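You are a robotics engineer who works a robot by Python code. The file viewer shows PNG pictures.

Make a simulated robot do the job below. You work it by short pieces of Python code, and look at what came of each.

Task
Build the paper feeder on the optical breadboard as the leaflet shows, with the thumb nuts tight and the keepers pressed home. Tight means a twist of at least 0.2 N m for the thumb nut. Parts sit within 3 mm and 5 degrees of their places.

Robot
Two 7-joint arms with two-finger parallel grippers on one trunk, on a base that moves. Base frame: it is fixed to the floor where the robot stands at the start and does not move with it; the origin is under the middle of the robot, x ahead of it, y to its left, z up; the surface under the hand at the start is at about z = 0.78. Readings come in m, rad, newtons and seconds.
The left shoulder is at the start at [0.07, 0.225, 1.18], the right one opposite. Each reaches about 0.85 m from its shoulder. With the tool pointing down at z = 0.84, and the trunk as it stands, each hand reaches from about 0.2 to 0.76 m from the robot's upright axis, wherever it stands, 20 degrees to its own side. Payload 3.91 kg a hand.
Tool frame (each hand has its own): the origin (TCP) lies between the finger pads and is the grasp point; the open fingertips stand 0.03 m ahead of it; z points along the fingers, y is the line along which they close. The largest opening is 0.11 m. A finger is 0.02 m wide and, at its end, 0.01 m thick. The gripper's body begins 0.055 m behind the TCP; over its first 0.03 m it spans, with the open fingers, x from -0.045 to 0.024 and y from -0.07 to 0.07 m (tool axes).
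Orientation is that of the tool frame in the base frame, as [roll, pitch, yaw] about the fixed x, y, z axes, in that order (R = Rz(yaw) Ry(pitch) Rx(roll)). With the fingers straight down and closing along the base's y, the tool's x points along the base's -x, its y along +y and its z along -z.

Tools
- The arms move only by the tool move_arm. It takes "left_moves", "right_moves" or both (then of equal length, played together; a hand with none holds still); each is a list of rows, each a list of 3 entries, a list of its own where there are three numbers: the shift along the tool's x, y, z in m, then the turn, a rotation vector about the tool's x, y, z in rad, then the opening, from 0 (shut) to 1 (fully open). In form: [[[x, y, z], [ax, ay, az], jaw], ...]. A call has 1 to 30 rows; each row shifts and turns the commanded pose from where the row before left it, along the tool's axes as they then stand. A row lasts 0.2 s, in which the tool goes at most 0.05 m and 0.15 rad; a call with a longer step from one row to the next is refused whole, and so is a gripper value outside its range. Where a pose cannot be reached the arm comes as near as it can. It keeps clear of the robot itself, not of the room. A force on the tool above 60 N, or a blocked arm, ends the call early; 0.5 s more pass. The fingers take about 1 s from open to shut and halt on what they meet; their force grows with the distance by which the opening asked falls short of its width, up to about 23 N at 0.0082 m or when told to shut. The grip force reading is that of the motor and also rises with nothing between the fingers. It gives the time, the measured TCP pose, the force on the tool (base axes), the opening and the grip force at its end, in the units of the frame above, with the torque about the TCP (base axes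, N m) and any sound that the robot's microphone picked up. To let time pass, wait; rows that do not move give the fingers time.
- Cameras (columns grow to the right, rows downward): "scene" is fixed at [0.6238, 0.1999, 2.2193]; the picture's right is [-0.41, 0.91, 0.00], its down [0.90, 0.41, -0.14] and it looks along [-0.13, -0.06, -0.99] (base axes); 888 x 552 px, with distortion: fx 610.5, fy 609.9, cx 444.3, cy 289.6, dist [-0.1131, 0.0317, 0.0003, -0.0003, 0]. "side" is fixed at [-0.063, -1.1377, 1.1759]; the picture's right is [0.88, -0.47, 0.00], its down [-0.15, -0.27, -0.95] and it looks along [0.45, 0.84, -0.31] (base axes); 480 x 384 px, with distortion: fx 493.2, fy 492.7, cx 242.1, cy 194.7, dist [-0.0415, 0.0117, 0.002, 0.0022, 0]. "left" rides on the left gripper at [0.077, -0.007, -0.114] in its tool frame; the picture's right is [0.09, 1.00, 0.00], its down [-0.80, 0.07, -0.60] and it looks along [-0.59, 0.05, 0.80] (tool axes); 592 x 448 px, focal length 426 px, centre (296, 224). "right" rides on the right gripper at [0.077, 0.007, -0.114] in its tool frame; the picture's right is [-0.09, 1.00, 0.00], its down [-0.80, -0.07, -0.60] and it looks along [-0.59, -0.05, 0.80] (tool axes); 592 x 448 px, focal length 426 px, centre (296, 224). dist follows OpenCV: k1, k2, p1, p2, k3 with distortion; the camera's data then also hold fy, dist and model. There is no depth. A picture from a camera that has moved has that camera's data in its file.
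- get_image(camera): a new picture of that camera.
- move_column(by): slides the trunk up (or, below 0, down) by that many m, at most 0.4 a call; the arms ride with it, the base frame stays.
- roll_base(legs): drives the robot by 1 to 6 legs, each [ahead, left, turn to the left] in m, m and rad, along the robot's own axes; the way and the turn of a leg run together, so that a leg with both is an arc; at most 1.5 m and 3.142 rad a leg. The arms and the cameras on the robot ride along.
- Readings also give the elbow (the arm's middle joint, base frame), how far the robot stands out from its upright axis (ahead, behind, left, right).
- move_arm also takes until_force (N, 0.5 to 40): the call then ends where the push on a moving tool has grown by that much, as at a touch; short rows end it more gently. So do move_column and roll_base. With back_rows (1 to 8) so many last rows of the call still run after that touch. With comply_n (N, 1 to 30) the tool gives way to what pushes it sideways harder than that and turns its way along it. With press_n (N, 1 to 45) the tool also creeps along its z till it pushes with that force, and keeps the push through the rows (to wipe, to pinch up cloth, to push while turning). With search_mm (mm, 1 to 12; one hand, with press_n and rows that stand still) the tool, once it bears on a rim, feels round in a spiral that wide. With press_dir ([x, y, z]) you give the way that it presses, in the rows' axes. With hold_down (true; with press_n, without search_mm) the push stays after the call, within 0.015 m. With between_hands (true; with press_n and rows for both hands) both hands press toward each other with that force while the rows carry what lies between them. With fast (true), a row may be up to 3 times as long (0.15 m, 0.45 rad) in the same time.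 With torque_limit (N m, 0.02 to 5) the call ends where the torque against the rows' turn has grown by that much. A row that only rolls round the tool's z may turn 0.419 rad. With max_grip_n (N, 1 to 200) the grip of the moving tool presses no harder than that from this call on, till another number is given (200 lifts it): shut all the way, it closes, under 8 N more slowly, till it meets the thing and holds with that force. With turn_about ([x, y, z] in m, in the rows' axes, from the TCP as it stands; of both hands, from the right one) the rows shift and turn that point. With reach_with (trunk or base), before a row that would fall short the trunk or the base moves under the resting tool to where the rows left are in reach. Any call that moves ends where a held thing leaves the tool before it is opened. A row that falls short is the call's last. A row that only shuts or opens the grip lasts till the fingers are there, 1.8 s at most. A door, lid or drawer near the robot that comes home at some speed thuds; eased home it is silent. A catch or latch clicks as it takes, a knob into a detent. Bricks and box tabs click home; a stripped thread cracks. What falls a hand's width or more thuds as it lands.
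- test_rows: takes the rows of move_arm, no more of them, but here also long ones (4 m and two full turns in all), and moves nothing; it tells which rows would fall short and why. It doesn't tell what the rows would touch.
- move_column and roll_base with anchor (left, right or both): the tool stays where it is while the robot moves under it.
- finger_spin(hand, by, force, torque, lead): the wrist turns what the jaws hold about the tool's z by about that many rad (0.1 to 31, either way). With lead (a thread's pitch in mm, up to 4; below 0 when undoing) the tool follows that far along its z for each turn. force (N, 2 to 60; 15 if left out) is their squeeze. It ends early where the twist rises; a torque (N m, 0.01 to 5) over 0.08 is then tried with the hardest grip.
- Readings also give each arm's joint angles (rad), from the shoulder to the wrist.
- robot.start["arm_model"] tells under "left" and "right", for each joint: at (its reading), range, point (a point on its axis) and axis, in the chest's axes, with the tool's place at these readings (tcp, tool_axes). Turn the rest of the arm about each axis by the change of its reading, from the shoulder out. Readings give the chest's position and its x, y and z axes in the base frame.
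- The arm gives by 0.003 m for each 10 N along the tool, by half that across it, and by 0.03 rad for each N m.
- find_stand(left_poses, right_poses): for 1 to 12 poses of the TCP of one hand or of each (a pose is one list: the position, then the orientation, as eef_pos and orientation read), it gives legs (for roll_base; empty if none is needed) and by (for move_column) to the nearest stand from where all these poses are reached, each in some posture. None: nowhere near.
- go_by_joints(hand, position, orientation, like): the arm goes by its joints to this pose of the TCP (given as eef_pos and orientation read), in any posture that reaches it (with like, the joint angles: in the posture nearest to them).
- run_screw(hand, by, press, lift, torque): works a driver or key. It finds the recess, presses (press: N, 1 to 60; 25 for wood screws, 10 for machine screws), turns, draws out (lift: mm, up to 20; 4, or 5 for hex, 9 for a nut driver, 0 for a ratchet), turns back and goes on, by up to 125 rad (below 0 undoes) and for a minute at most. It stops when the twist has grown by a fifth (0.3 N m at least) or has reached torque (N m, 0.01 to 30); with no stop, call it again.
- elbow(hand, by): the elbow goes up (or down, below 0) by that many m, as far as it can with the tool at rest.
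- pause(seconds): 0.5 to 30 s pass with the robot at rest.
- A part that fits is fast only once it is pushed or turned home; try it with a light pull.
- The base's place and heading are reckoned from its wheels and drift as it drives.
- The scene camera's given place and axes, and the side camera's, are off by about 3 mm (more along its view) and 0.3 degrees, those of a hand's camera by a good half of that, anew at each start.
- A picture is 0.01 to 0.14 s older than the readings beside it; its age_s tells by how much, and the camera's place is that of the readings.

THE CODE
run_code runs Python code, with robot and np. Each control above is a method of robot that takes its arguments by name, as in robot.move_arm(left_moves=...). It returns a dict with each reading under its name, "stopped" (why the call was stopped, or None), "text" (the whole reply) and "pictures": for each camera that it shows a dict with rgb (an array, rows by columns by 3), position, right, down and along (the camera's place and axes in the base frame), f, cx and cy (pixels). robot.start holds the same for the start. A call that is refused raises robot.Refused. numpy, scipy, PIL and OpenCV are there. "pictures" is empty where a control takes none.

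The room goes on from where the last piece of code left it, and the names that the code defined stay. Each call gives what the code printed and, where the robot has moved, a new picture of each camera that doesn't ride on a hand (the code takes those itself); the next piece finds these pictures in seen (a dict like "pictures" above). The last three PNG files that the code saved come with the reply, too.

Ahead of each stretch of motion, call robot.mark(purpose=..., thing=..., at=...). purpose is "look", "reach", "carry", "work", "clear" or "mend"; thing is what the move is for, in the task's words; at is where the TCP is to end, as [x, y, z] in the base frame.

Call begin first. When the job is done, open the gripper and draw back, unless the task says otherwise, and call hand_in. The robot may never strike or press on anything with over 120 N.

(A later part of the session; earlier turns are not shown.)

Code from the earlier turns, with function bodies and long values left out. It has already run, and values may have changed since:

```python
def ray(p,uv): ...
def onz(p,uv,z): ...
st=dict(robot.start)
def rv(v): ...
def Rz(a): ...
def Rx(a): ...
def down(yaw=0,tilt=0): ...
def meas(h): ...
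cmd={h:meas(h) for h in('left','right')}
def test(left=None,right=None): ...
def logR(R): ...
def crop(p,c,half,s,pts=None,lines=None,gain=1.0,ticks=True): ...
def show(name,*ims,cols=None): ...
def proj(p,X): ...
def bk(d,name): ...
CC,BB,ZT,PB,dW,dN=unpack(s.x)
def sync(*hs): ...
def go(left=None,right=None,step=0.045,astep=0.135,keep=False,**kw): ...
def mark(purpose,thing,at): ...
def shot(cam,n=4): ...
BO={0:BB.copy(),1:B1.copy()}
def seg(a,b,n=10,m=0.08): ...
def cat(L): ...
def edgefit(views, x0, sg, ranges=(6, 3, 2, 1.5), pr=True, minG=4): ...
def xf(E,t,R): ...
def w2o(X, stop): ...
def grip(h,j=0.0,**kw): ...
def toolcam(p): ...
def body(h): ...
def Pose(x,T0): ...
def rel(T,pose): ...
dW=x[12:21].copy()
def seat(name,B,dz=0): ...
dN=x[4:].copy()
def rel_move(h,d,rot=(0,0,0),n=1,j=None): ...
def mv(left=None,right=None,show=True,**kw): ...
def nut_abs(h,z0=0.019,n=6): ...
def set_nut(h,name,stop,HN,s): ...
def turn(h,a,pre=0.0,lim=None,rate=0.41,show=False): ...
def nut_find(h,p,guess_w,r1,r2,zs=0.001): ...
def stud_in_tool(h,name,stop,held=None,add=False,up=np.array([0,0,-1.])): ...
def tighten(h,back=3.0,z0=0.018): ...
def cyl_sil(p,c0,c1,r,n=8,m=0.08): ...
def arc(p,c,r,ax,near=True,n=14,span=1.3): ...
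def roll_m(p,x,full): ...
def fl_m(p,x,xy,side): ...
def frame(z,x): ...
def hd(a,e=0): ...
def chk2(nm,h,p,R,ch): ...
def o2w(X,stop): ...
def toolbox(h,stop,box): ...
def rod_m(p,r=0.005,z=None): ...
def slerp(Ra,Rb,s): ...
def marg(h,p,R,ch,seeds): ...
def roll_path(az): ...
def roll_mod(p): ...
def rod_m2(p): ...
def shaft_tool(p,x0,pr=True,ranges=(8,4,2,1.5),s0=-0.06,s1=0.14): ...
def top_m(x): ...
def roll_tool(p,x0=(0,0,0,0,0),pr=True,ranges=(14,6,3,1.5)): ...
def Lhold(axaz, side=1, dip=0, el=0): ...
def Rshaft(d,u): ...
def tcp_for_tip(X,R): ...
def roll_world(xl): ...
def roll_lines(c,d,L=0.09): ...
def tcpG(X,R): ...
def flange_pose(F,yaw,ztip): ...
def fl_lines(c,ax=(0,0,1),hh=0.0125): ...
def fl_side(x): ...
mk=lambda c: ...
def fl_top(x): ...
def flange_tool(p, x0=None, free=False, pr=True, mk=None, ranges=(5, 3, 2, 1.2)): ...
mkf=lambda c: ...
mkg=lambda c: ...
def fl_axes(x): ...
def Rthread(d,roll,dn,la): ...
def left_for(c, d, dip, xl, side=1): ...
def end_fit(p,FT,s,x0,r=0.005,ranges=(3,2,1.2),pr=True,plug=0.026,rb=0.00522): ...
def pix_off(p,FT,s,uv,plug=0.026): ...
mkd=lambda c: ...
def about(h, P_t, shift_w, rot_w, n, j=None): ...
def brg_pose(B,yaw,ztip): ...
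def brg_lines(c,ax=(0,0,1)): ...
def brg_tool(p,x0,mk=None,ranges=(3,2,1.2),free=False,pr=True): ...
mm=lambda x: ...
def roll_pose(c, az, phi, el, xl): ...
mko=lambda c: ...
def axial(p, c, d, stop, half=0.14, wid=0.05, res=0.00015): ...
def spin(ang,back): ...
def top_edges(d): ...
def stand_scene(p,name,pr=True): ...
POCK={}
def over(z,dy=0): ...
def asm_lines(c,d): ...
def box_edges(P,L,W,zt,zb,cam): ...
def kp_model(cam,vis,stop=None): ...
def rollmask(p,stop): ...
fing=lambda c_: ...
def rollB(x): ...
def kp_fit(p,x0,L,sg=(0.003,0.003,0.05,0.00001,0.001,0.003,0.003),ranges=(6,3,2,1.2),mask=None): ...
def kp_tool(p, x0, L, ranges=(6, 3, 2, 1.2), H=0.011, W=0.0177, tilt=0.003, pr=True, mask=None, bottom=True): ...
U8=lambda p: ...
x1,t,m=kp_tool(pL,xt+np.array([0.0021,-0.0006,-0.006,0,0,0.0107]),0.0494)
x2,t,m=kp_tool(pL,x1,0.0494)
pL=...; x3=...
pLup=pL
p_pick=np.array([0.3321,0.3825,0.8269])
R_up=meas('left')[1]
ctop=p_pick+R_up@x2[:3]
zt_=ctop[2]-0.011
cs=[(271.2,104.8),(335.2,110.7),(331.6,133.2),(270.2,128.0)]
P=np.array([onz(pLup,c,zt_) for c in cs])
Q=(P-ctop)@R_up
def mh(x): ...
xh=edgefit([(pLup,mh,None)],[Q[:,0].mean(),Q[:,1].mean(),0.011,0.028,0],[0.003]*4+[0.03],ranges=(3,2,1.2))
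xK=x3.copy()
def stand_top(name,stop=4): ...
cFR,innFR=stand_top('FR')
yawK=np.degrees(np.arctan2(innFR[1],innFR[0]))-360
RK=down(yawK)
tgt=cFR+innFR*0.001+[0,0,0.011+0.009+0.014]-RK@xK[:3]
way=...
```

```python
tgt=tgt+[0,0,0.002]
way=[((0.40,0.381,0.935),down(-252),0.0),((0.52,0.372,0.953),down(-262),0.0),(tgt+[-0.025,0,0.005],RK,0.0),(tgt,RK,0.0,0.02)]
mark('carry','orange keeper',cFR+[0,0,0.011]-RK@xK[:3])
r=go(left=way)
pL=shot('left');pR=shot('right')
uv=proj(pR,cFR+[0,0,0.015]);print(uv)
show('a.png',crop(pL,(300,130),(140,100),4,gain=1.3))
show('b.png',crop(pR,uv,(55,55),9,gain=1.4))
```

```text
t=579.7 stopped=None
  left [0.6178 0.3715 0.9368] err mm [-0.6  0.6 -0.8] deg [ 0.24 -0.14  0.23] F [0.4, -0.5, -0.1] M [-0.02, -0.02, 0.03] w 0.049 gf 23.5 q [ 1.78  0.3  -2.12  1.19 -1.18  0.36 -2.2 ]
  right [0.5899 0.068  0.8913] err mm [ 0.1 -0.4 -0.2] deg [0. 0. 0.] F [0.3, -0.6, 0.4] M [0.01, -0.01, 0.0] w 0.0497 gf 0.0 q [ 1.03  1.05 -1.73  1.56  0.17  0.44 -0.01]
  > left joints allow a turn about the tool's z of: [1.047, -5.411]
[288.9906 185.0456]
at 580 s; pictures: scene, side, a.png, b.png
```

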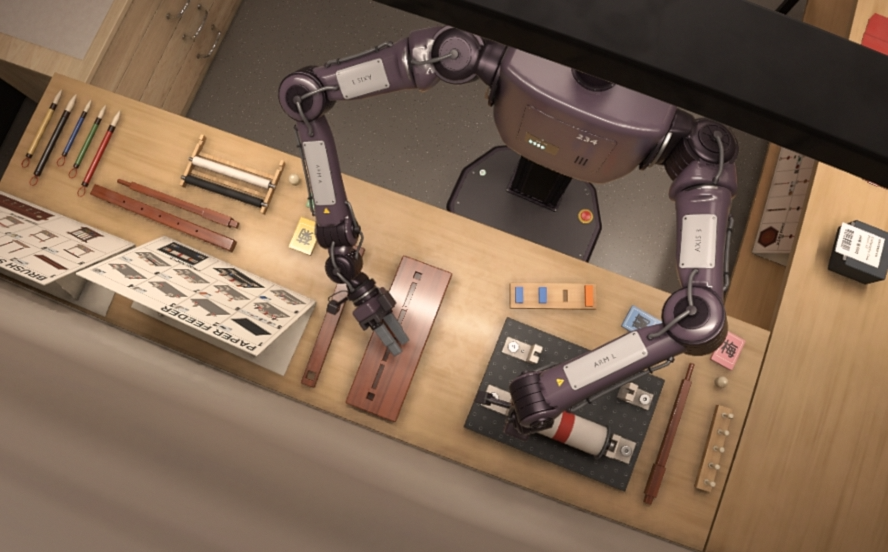

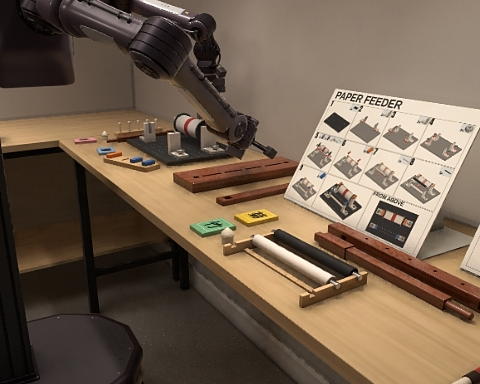

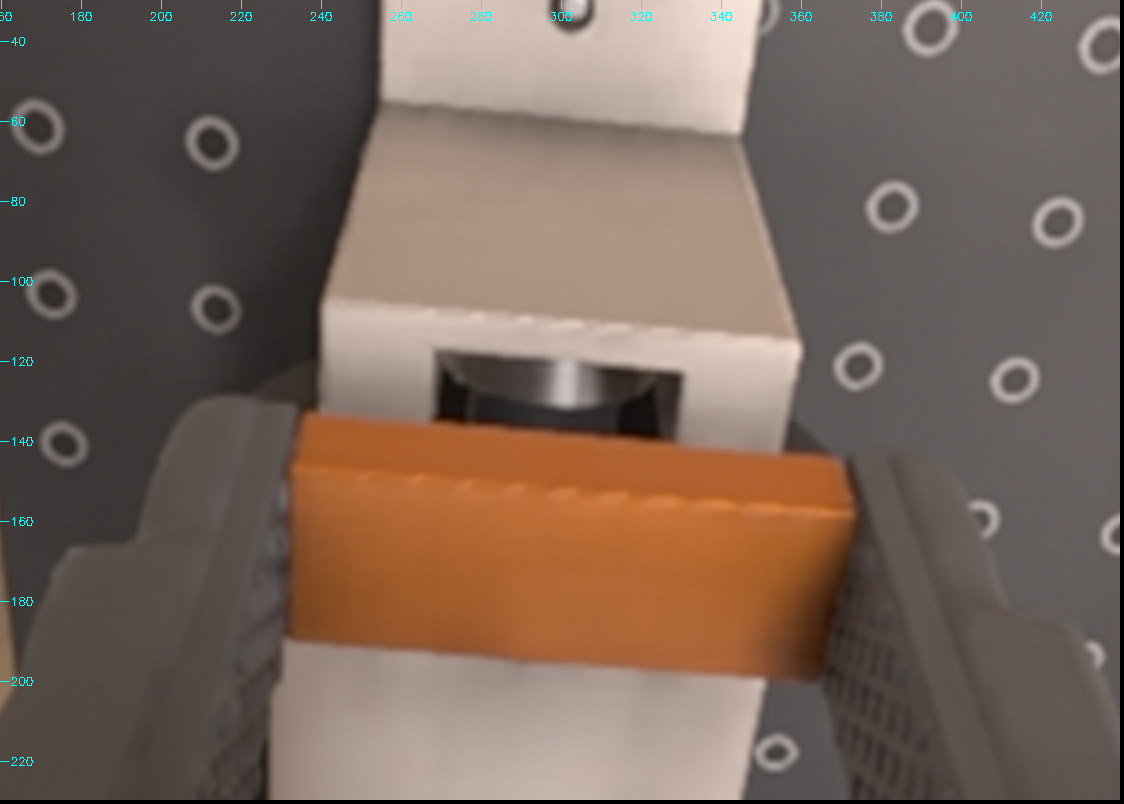

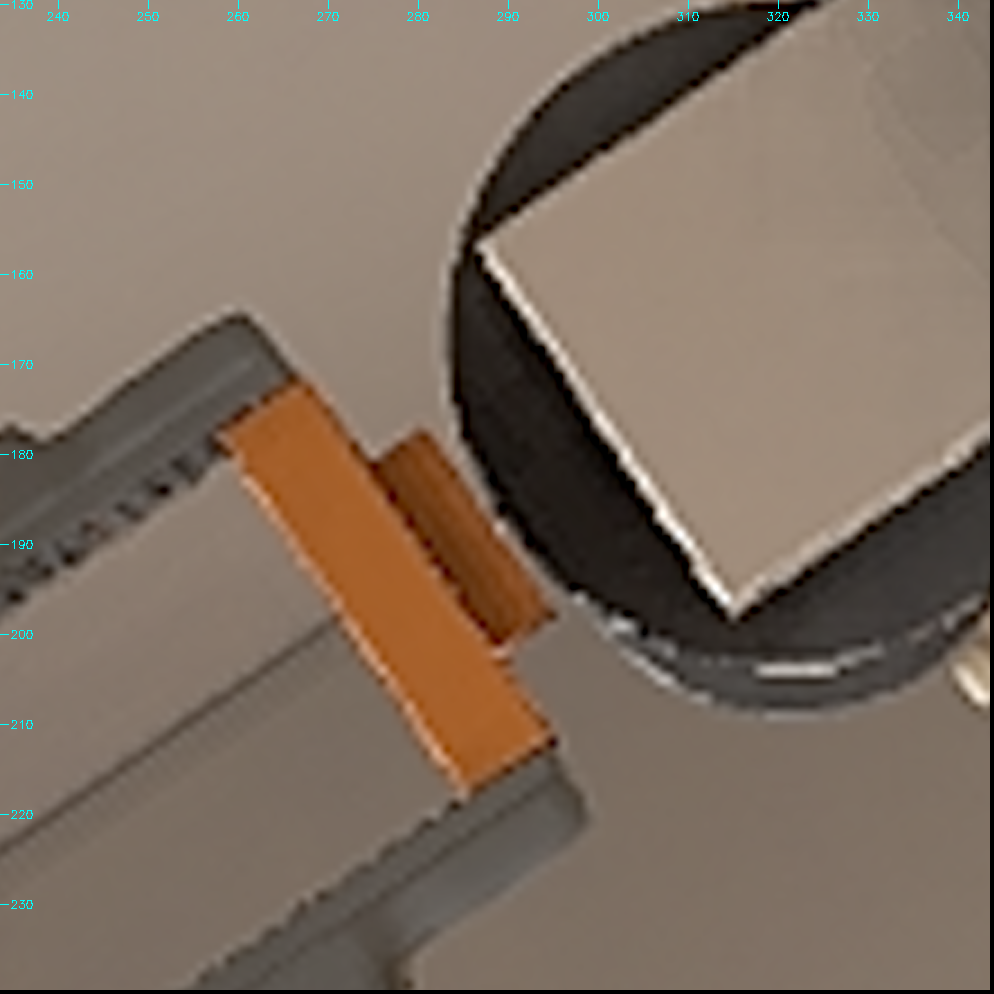

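```python
def stand_tool(p,name,T0=None,h='left',ranges=(6,3,2,1.2),capmask=None,pr=True,stop=4):
    # pose of the stand's top centre in the tool frame; frame axes: a toward foot
    d_=dW if name[0]=='F' else dN; b=lambda n:np.array(bk(d_,n))-[-d_[1]-d_[2]/2,0,d_[5]]
    Ed=cat([seg(b(a),b(c_),n,m_) for a,c_,n,m_ in [('to+','to-',18,0.08),('to+','ti+',8,0.12),('to-','ti-',8,0.12),('sb+','si+',8,0.15),('sb-','si-',8,0.15),('sb+','sb-',10 if name[0]=='F' else 5,0.15),
          ('kn+','to+',14,0.1),('kn-','to-',14,0.1),('kn+','kn-',12,0.1),('ft+','kn+',14,0.1),('ft-','kn-',14,0.1)]])
    if T0 is None:
        c,inn=stand_top(name,stop); T0=rel((c,np.c_[-inn,np.cross([0,0,1],-inn),[0,0,1]]),p['raw']['tool'])
    t=toolcam(p['raw']); m=lambda x:xf(Ed,*Pose(x,T0))
    mk=body(h) if capmask is None else (lambda c:body(h)(c) and capmask(c))
    x=edgefit([(t,m,mk)],np.zeros(6),[.003]*3+[.004,.004,.02],ranges=ranges,pr=pr)
    return Pose(x,T0),t,m(x)
def cap_mask(t,xk,H=0.011,W=0.0177,mg=3):
    a=proj(t,xk[:3]+[W/2,-0.03,H]);b_=proj(t,xk[:3]+[W/2,0.03,H])
    return lambda c: c[1]<a[1]+(c[0]-a[0])*(b_[1]-a[1])/(b_[0]-a[0])-mg
xK,t,m=kp_tool(pL,xK,0.0494,tilt=0.003)
print(np.round(xK[:3]*1e3,2),np.degrees(xK[3:]))
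TS,t,E_=stand_tool(pL,'FR',capmask=cap_mask(t,xK))
print('stand top centre in tool',np.round(TS[0]*1e3,2),'rot',np.degrees(logR(TS[1]@np.diag([1,-1,-1.]))))
show('a.png',crop(t,(300,105),(110,105),4.5,pts=np.r_[E_[0],m(xK)[0]],gain=1.2))
# tongue from the right camera
pl,Rl=meas('left')
def onplane(p,uv,P,n):
    o,v=ray(p,uv);return o+v*((P-o)@n)/(v@n)
c0=pl+Rl@xK[:3]
cap=[(257.6,178.4),(267.3,171.3),(295.6,211.7),(285.3,218.6)]
Q=np.array([(onplane(pR,u,c0+Rl[:,0]*0.00885,Rl[:,0])-c0)@Rl for u in cap]);print(np.round(Q*1e3,1))
off=np.array([0,Q[:,1].mean(),Q[:,2].mean()-0.0055])
tg=[(274.6,181.0),(280.7,177.1),(295.3,198.0),(289.3,201.9)]
Q=np.array([(onplane(pR,u,c0+Rl[:,0]*0.0044,Rl[:,0])-c0)@Rl for u in tg]);print(np.round((Q-off)*1e3,1))
print((pR['position']-c0)@Rl)
```

```text
edges [72] med |r| 0.20 px sd [0.12 0.04 0.22 2.96 2.8  2.54]
[-0.56  0.23 20.23] [-0.0471 -1.3074  0.1595]
edges [94] med |r| 0.20 px sd [0.11 0.05 0.26 1.19 1.23 2.64]
stand top centre in tool [ 1.34 -0.91 54.71] rot [-0.1782  0.1697  0.2716]
[[  8.8 -23.5  -2.2]
 [  8.8 -23.8  10.1]
 [  8.9  26.6  10.6]
 [  8.8  26.4  -2. ]]
[[  4.4 -13.4  11.8]
 [  4.4 -13.2  19.3]
 [  4.4  13.1  19.5]
 [  4.4  12.9  12.2]]
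[0.4401 0.0531 0.0273]
at 580 s; pictures: a.png
```

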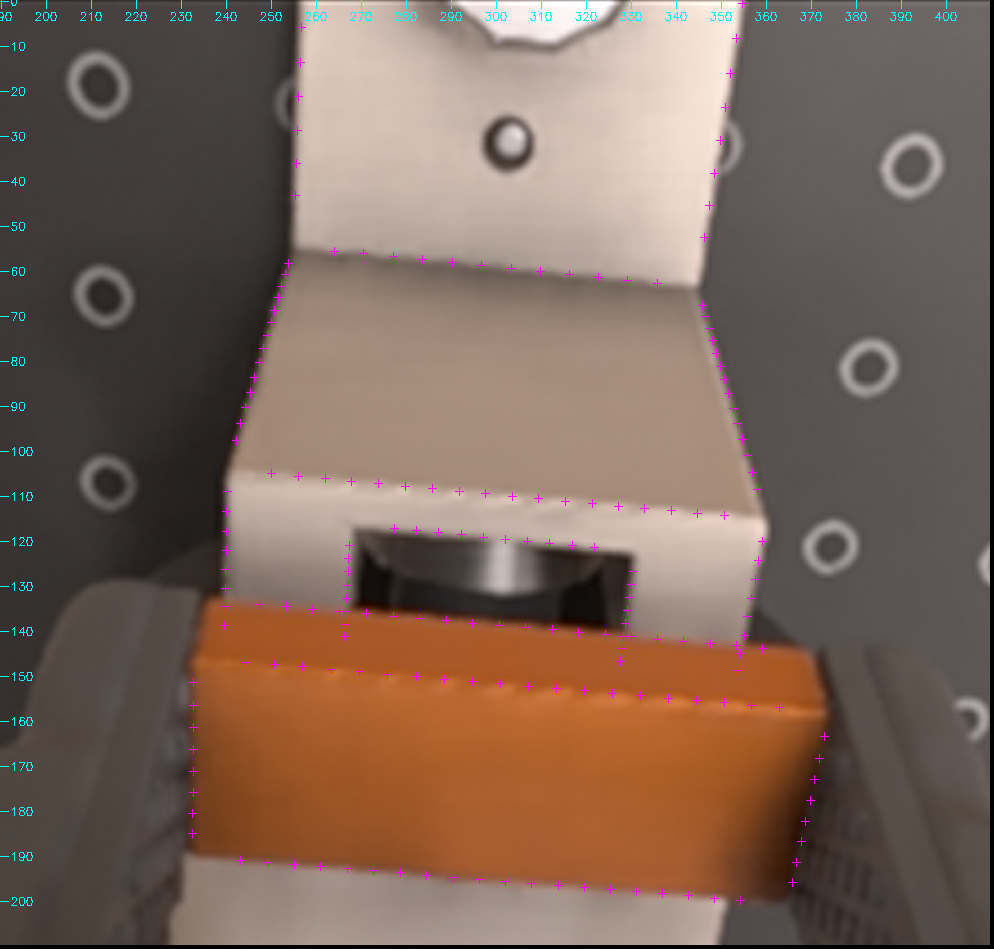

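```python
for H_,W_ in [(0.011,0.0177),(0.012,0.0177),(0.012,0.0174),(0.0115,0.0175)]:
    x_,t,m=kp_tool(pL,xK*[1,1,1,0,0,1],0.0494,H=H_,W=W_,tilt=0.02); print(H_,W_,np.round(x_[:3]*1e3,2),np.degrees(x_[3:]))
xK,t,m=kp_tool(pL,xK*[1,1,1,0,0,1],0.0494,H=0.012,W=0.0175,tilt=0.003); print(np.round(xK[:3]*1e3,2),np.degrees(xK[3:]))
d=TS[0]-xK[:3]; print(d)
r=mv(left=[[[d[0]-0.0008,d[1],0.007],[0,0,0],0.0],[[0,0,0.005],[0,0,0],0.0]],until_force=6)
pL=shot('left')
xK,t,m=kp_tool(pL,xK*[1,1,1,0,0,1],0.0494,H=0.012,W=0.0175,tilt=0.003); print(np.round(xK[:3]*1e3,2),np.degrees(xK[3:]))
TS,t,E_=stand_tool(pL,'FR',T0=(TS[0]-[d[0]-0.0008,d[1],0.012],TS[1]),capmask=cap_mask(t,xK,H=0.012))
print('stand top centre in tool',np.round(TS[0]*1e3,2),'rot',np.degrees(logR(TS[1]@np.diag([1,-1,-1.]))))
pR=shot('right')
show('a.png',crop(t,(300,105),(110,105),4.5,pts=np.r_[E_[0],m(xK)[0]],gain=1.2))
show('b.png',crop(pR,proj(pR,cFR+[0,0,0.005]),(45,45),10,gain=1.5))
```

```text
edges [72] med |r| 0.25 px sd [ 0.15  0.06  0.28 12.08  5.74  6.39]
0.011 0.0177 [-0.49  0.26 20.09] [ 0.3805 -1.114   0.3907]
edges [74] med |r| 0.19 px sd [ 0.1   0.05  0.18 10.96  4.87  5.55]
0.012 0.0177 [-0.8   0.19 20.6 ] [-0.4081 -2.2621 -0.1045]
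edges [72] med |r| 0.25 px sd [ 0.15  0.06  0.28 13.01  5.55  6.67]
0.012 0.0174 [-0.5   0.24 20.14] [ 0.3004 -2.8771  0.2806]
edges [72] med |r| 0.26 px sd [ 0.17  0.06  0.32 14.82  5.78  7.68]
0.0115 0.0175 [-0.37  0.28 19.9 ] [ 0.6918 -2.0658  0.5246]
edges [72] med |r| 0.21 px sd [0.11 0.04 0.2  2.94 5.63 2.61]
[-0.62  0.22 20.33] [-0.0008 -2.5425  0.131 ]
[ 0.002  -0.0011  0.0344]
t=580.6 stopped=None
  left [0.6206 0.3689 0.925 ] err mm [ 1.6 -1.5  0.2] deg [0. 0. 0.] F [-0.2, -0.8, -0.5] M [-0.02, 0.02, -0.02] w 0.049 gf 22.8 q [ 1.76  0.28 -2.13  1.16 -1.17  0.36 -2.21]
  right [0.59   0.068  0.8913] err mm [0.1 0.  0. ] deg [0. 0. 0.] F [-0.2, -0.3, 0.1] M [0.0, 0.01, -0.04] w 0.0497 gf 0.0 q [ 1.03  1.05 -1.73  1.56  0.17  0.44 -0.01]
  > left joints allow a turn about the tool's z of: [1.047, -5.411]
edges [74] med |r| 0.26 px sd [0.15 0.05 0.28 3.35 4.62 2.61]
[-0.44  0.25 19.87] [ 0.0497 -3.2267  0.1454]
edges [71] med |r| 0.15 px sd [0.11 0.06 0.25 1.59 1.41 2.49]
stand top centre in tool [-2.32  1.41 42.63] rot [-0.0832  0.7372  0.358 ]
at 581 s; pictures: scene, side, a.png, b.png
```

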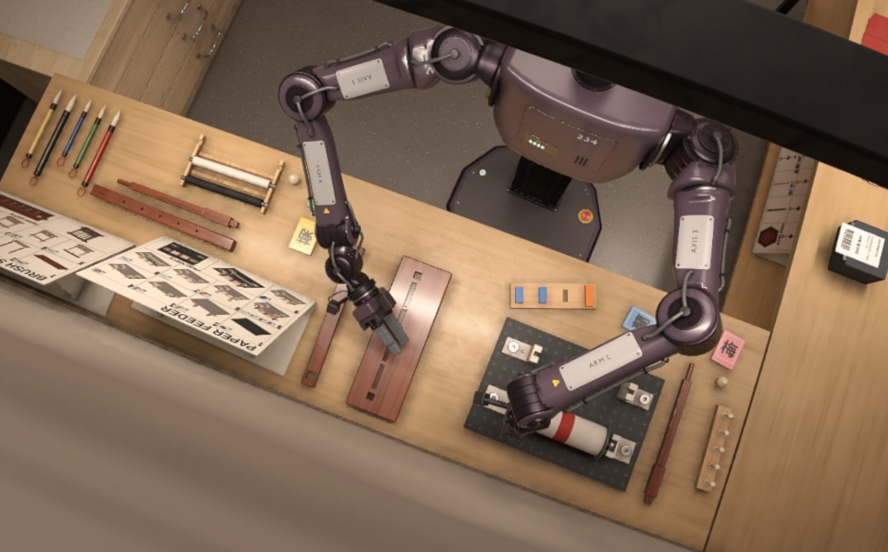

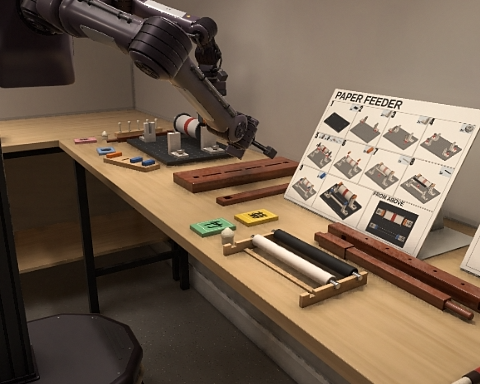

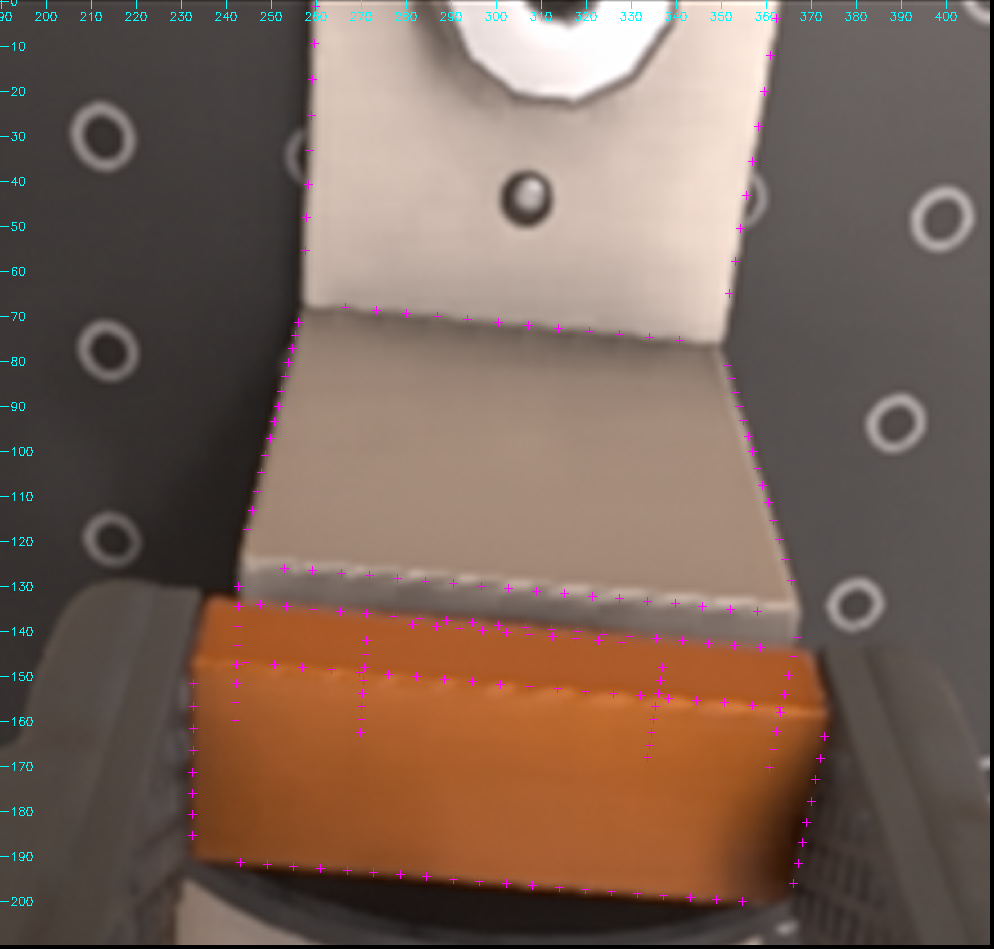

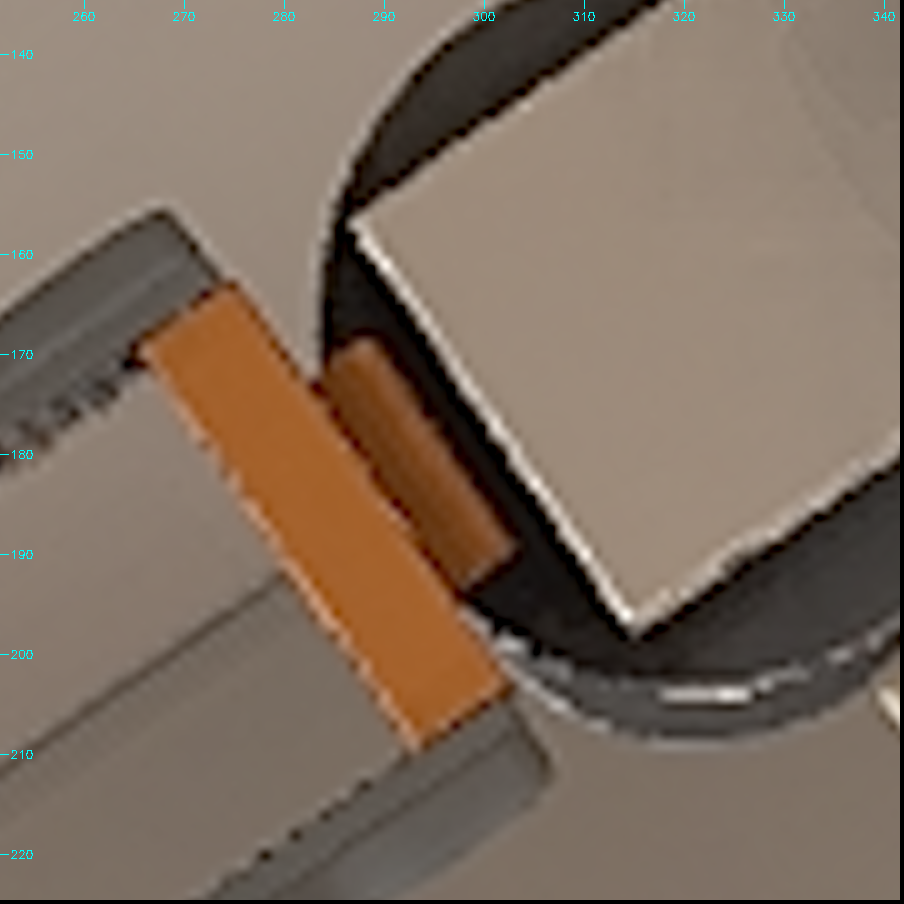

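```python
xK=np.array([-0.00056,0.00024,0.0202,0,-0.01,0.0025])
d=TS[0]-xK[:3]; s=np.array([d[0]-0.0007,d[1],0.0015]); print(s)
p0=meas('left')[0]
r=mv(left=[[list(s),[0,0,0],0.0]],until_force=5)
pL=shot('left')
TS,t,E_=stand_tool(pL,'FR',T0=(TS[0]-s,TS[1]),capmask=cap_mask(t,xK,H=0.0115),ranges=(3,2,1.2))
x_,t,m=kp_tool(pL,xK,0.0494,H=0.011,W=0.0177,tilt=0.003); print(np.round(x_[:3]*1e3,2),np.degrees(x_[3:]))
print('stand top centre in tool',np.round(TS[0]*1e3,2),'rot',np.degrees(logR(TS[1]@np.diag([1,-1,-1.]))),'moved',(meas('left')[0]-p0)@meas('left')[1])
```

```text
[-0.0025  0.0012  0.0015]
t=581.2 stopped=None
  left [0.6173 0.3697 0.9227] err mm [-2.  -1.6 -0.8] deg [ 0.   -0.06 -0.  ] F [0.0, 0.5, -0.5] M [0.03, -0.01, 0.01] w 0.049 gf 23.5 q [ 1.76  0.29 -2.13  1.17 -1.16  0.35 -2.2 ]
  right [0.5899 0.0681 0.8914] err mm [-0.1  0.1  0.1] deg [0. 0. 0.] F [0.6, 0.6, 0.2] M [0.03, 0.01, 0.02] w 0.0497 gf 0.0 q [ 1.03  1.05 -1.73  1.56  0.17  0.44 -0.01]
  > left joints allow a turn about the tool's z of: [1.047, -5.411]
edges [68] med |r| 0.14 px sd [0.1  0.05 0.23 1.4  1.35 2.56]
edges [73] med |r| 0.15 px sd [0.09 0.03 0.16 3.01 5.2  2.61]
[ 0.97  0.62 17.26] [-0.0271 -0.9741  0.1469]
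stand top centre in tool [ 0.08 -0.48 41.25] rot [-0.1756  0.7627  0.2608] moved [-0.0009  0.0033  0.0023]
at 581 s; pictures: scene, side
```

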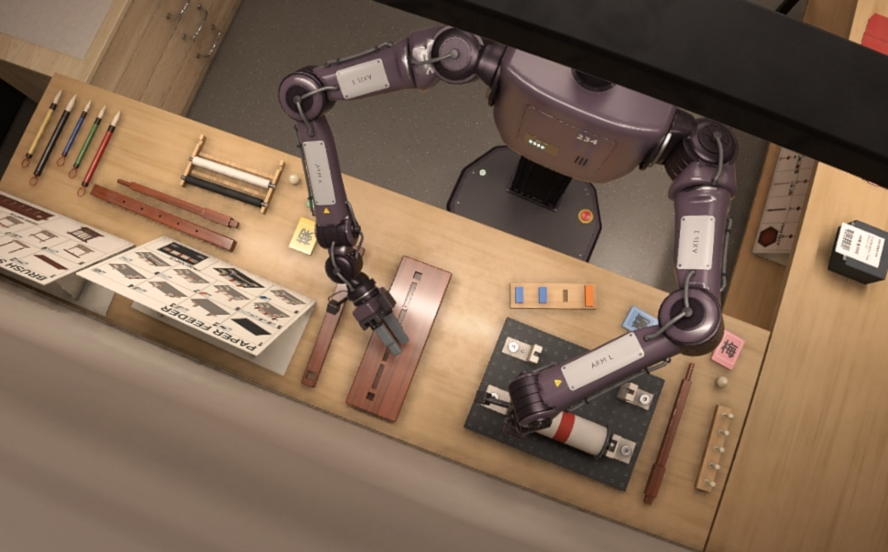

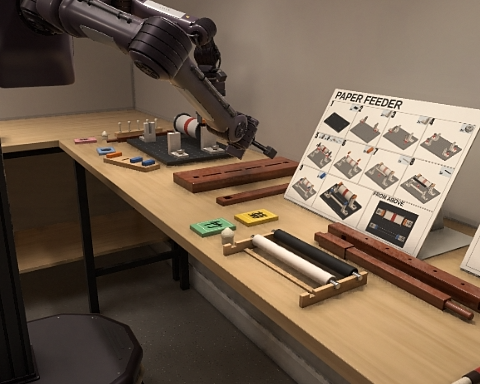

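```python
pR=shot('right')
show('a.png',crop(t,(300,135),(95,75),6,pts=np.r_[E_[0],m(xK)[0]],gain=1.2))
show('b.png',crop(pR,proj(pR,cFR+[0,0,0.005]),(45,45),10,gain=1.5))
```

```text
at 581 s; pictures: a.png, b.png
```

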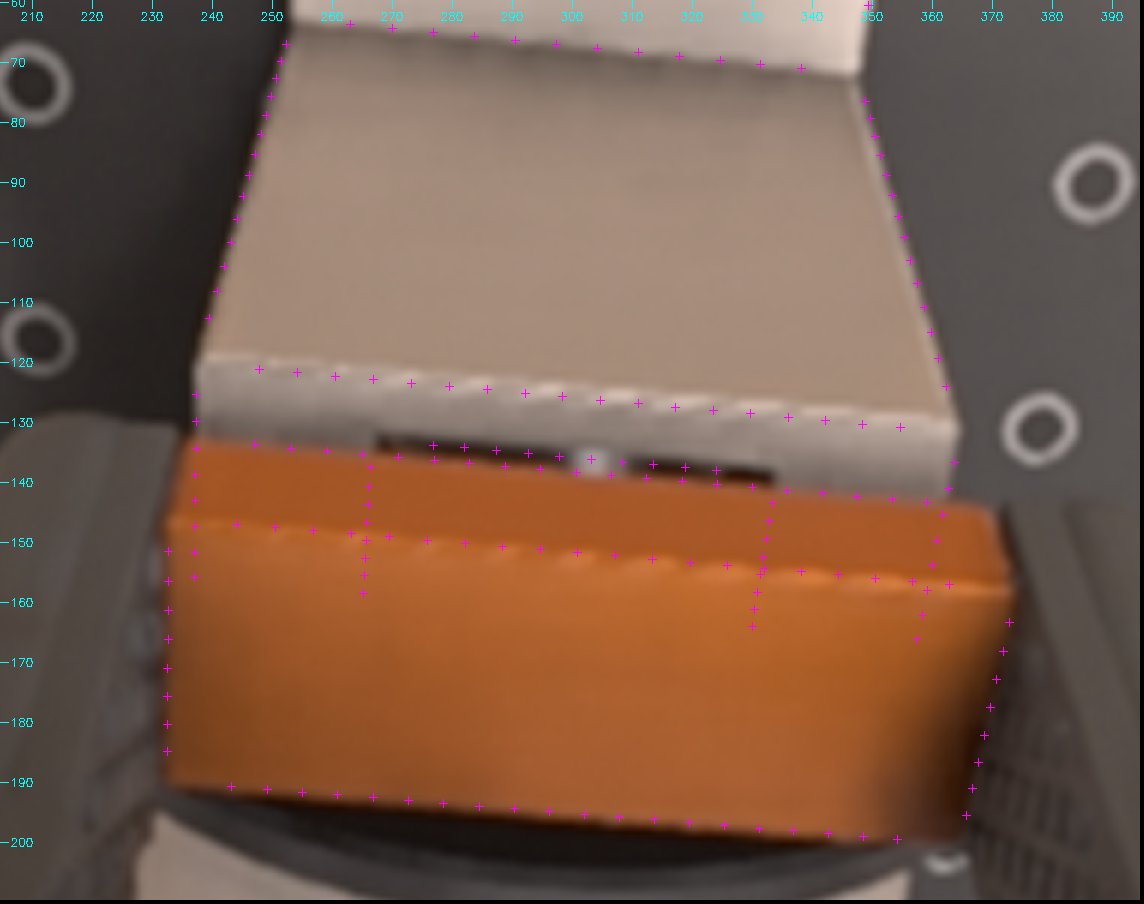

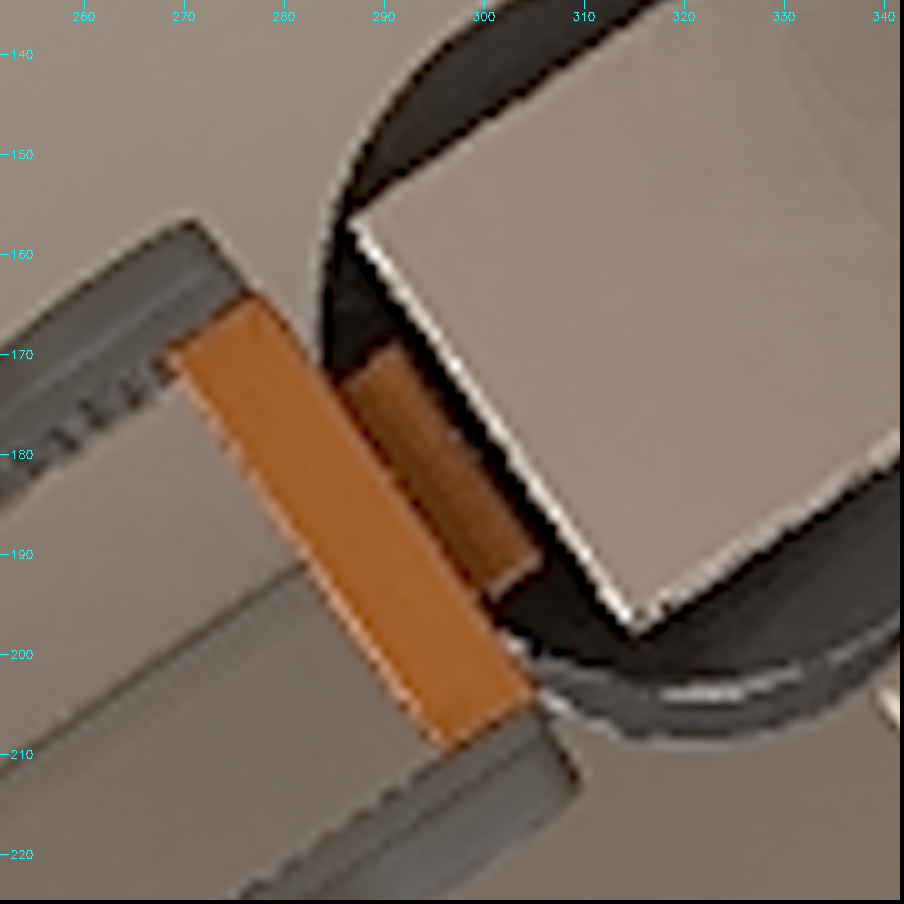

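```python
def kstate(name,T0,H=0.0115):
    global pL,TS,t,E_
    pL=shot('left')
    TS,t,E_=stand_tool(pL,name,T0=T0,capmask=cap_mask(toolcam(pL['raw']),xK,H=H),ranges=(4,2,1.2))
    print('stand top centre - keeper top centre (tool mm)',np.round((TS[0]-xK[:3])*1e3,2),'rot',np.round(np.degrees(logR(TS[1]@np.diag([1,-1,-1.]))),2))
p0=meas('left')[0]
r=mv(left=[[[0,-0.0004,0.0015],[0,0,0],0.0],[[0,0,0.002],[0,0,0],0.0],[[0,0,0.002],[0,0,0],0.0]],until_force=5)
s=(meas('left')[0]-p0)@meas('left')[1];print(s)
kstate('FR',(TS[0]-s,TS[1]))
pR=shot('right')
show('a.png',crop(t,(300,135),(95,75),6,pts=np.r_[E_[0],m(xK)[0]],gain=1.2))
show('b.png',crop(pR,proj(pR,cFR+[0,0,0.005]),(45,45),10,gain=1.5))
```

```text
t=582.1 stopped=None
  left [0.6169 0.3713 0.92  ] err mm [-0.8  1.6  2.8] deg [-0.    0.06  0.  ] F [-1.2, 0.1, 1.5] M [-0.03, -0.01, -0.02] w 0.049 gf 22.2 q [ 1.75  0.29 -2.13  1.17 -1.16  0.35 -2.2 ]
  right [0.5898 0.068  0.8914] err mm [-0.1 -0.1  0. ] deg [0. 0. 0.] F [-0.2, 0.1, 0.8] M [-0.01, 0.0, 0.01] w 0.0497 gf 0.1 q [ 1.03  1.05 -1.73  1.56  0.17  0.44 -0.01]
  > left joints allow a turn about the tool's z of: [1.047, -5.411]
[-0.0016  0.0003  0.0027]
edges [75] med |r| 0.18 px sd [0.12 0.08 0.29 1.75 1.31 2.73]
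stand top centre - keeper top centre (tool mm) [ 1.73 -0.74 18.22] rot [-0.13  0.13  0.27]
at 582 s; pictures: scene, side, a.png, b.png
```

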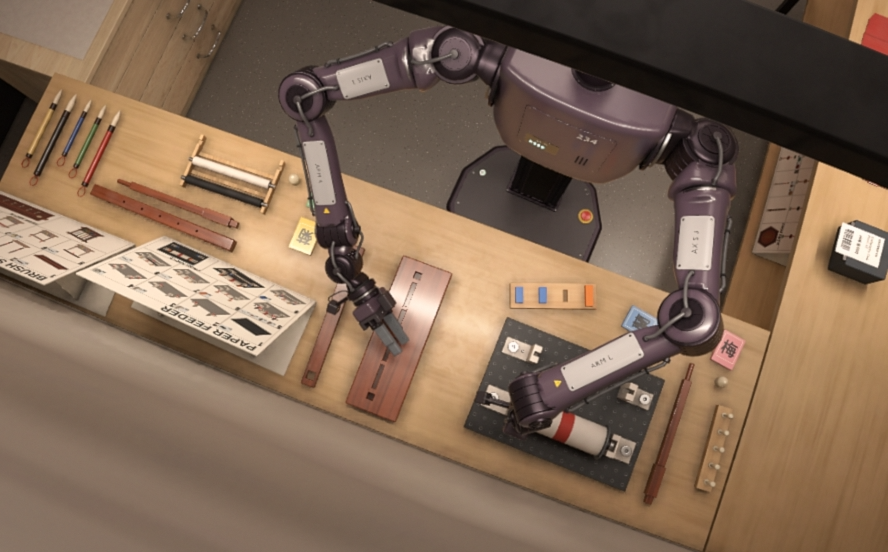

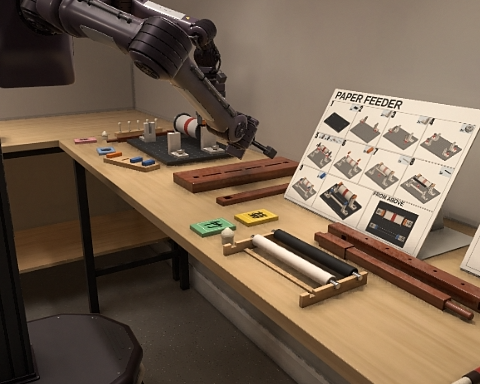

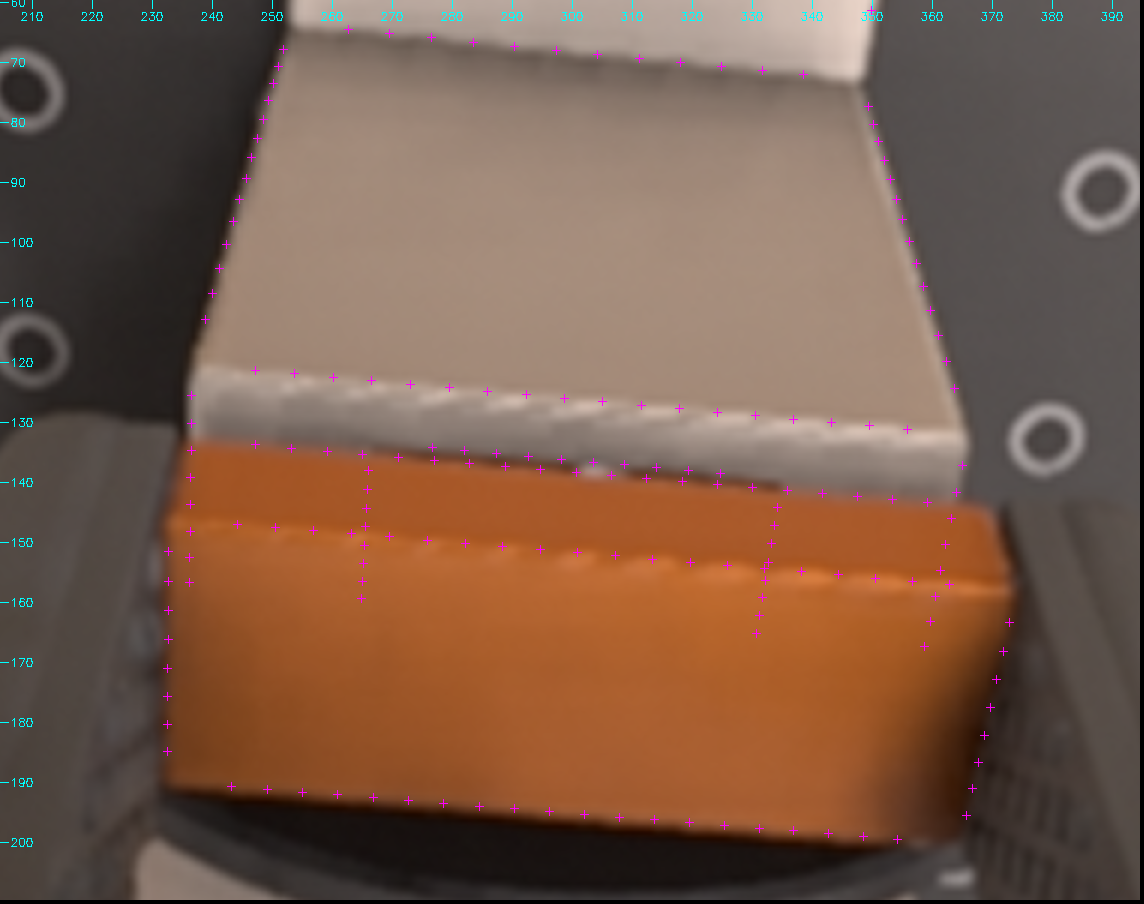

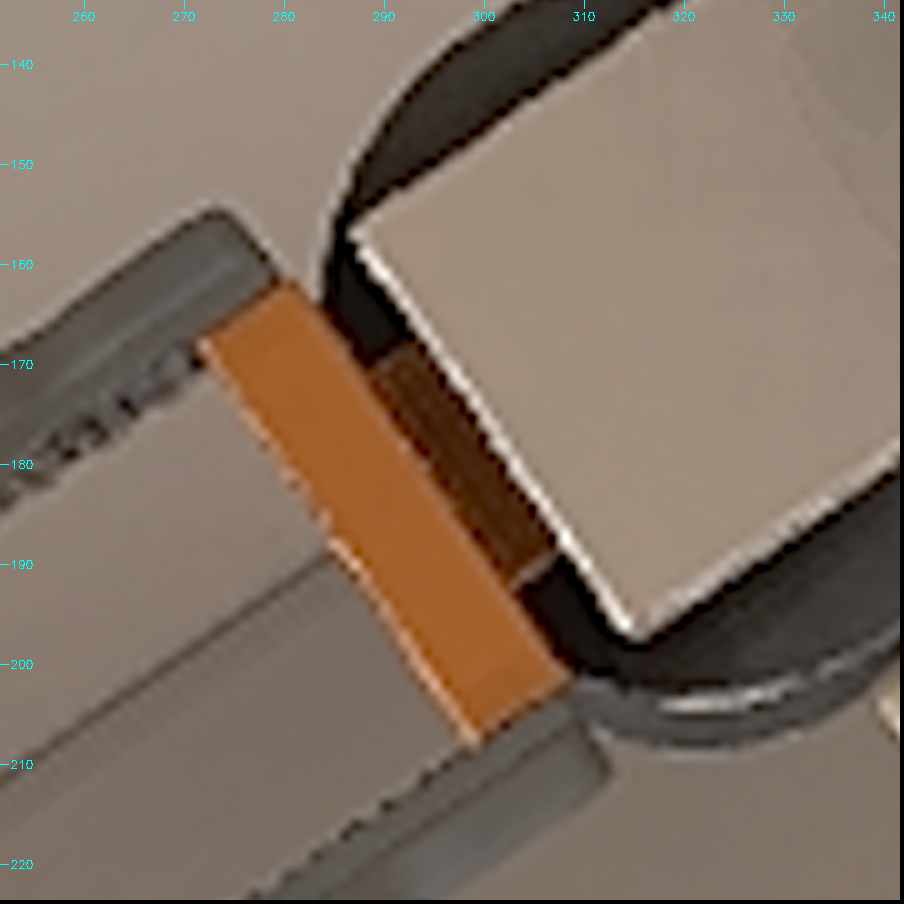

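```python
p0=meas('left')[0]
mark('work','orange keeper',p0-[0,0,0.007])
r=mv(left=[[[0.0003,-0.0004,0],[0,0,0],0.0]]*3+[[[0,0,0],[0,0,0],0.0]]*3,press_n=5)
s=(meas('left')[0]-p0)@meas('left')[1];print(s)
kstate('FR',(TS[0]-s,TS[1]))
pR=shot('right')
show('a.png',crop(t,(300,135),(95,75),6,pts=np.r_[E_[0],m(xK)[0]],gain=1.2))
show('b.png',crop(pR,proj(pR,cFR+[0,0,0.005]),(45,45),10,gain=1.5))
```

```text
t=583.5 stopped=None
  left [0.6179 0.3703 0.9117] err mm [-0.2 -0.2 -8.3] deg [-0.12  0.05 -0.11] F [-3.3, 0.6, 5.5] M [-0.09, 0.09, -0.01] w 0.049 gf 23.4 q [ 1.73  0.28 -2.14  1.14 -1.15  0.35 -2.21]
  right [0.5888 0.0662 0.8921] err mm [-1.  -1.8  0.7] deg [0. 0. 0.] F [-0.2, 0.3, 0.0] M [0.0, 0.01, -0.01] w 0.0497 gf 0.0 q [ 1.03  1.04 -1.73  1.56  0.17  0.45 -0.01]
  > left joints allow a turn about the tool's z of: [1.047, -5.411]
  > heard: snap
[ 0.0011 -0.0009  0.0083]
edges [56] med |r| 0.13 px sd [0.16 0.06 0.42 1.59 3.41 3.25]
stand top centre - keeper top centre (tool mm) [ 0.42 -0.27 10.05] rot [0.05 0.54 0.3 ]
at 584 s; pictures: scene, side, a.png, b.png
```

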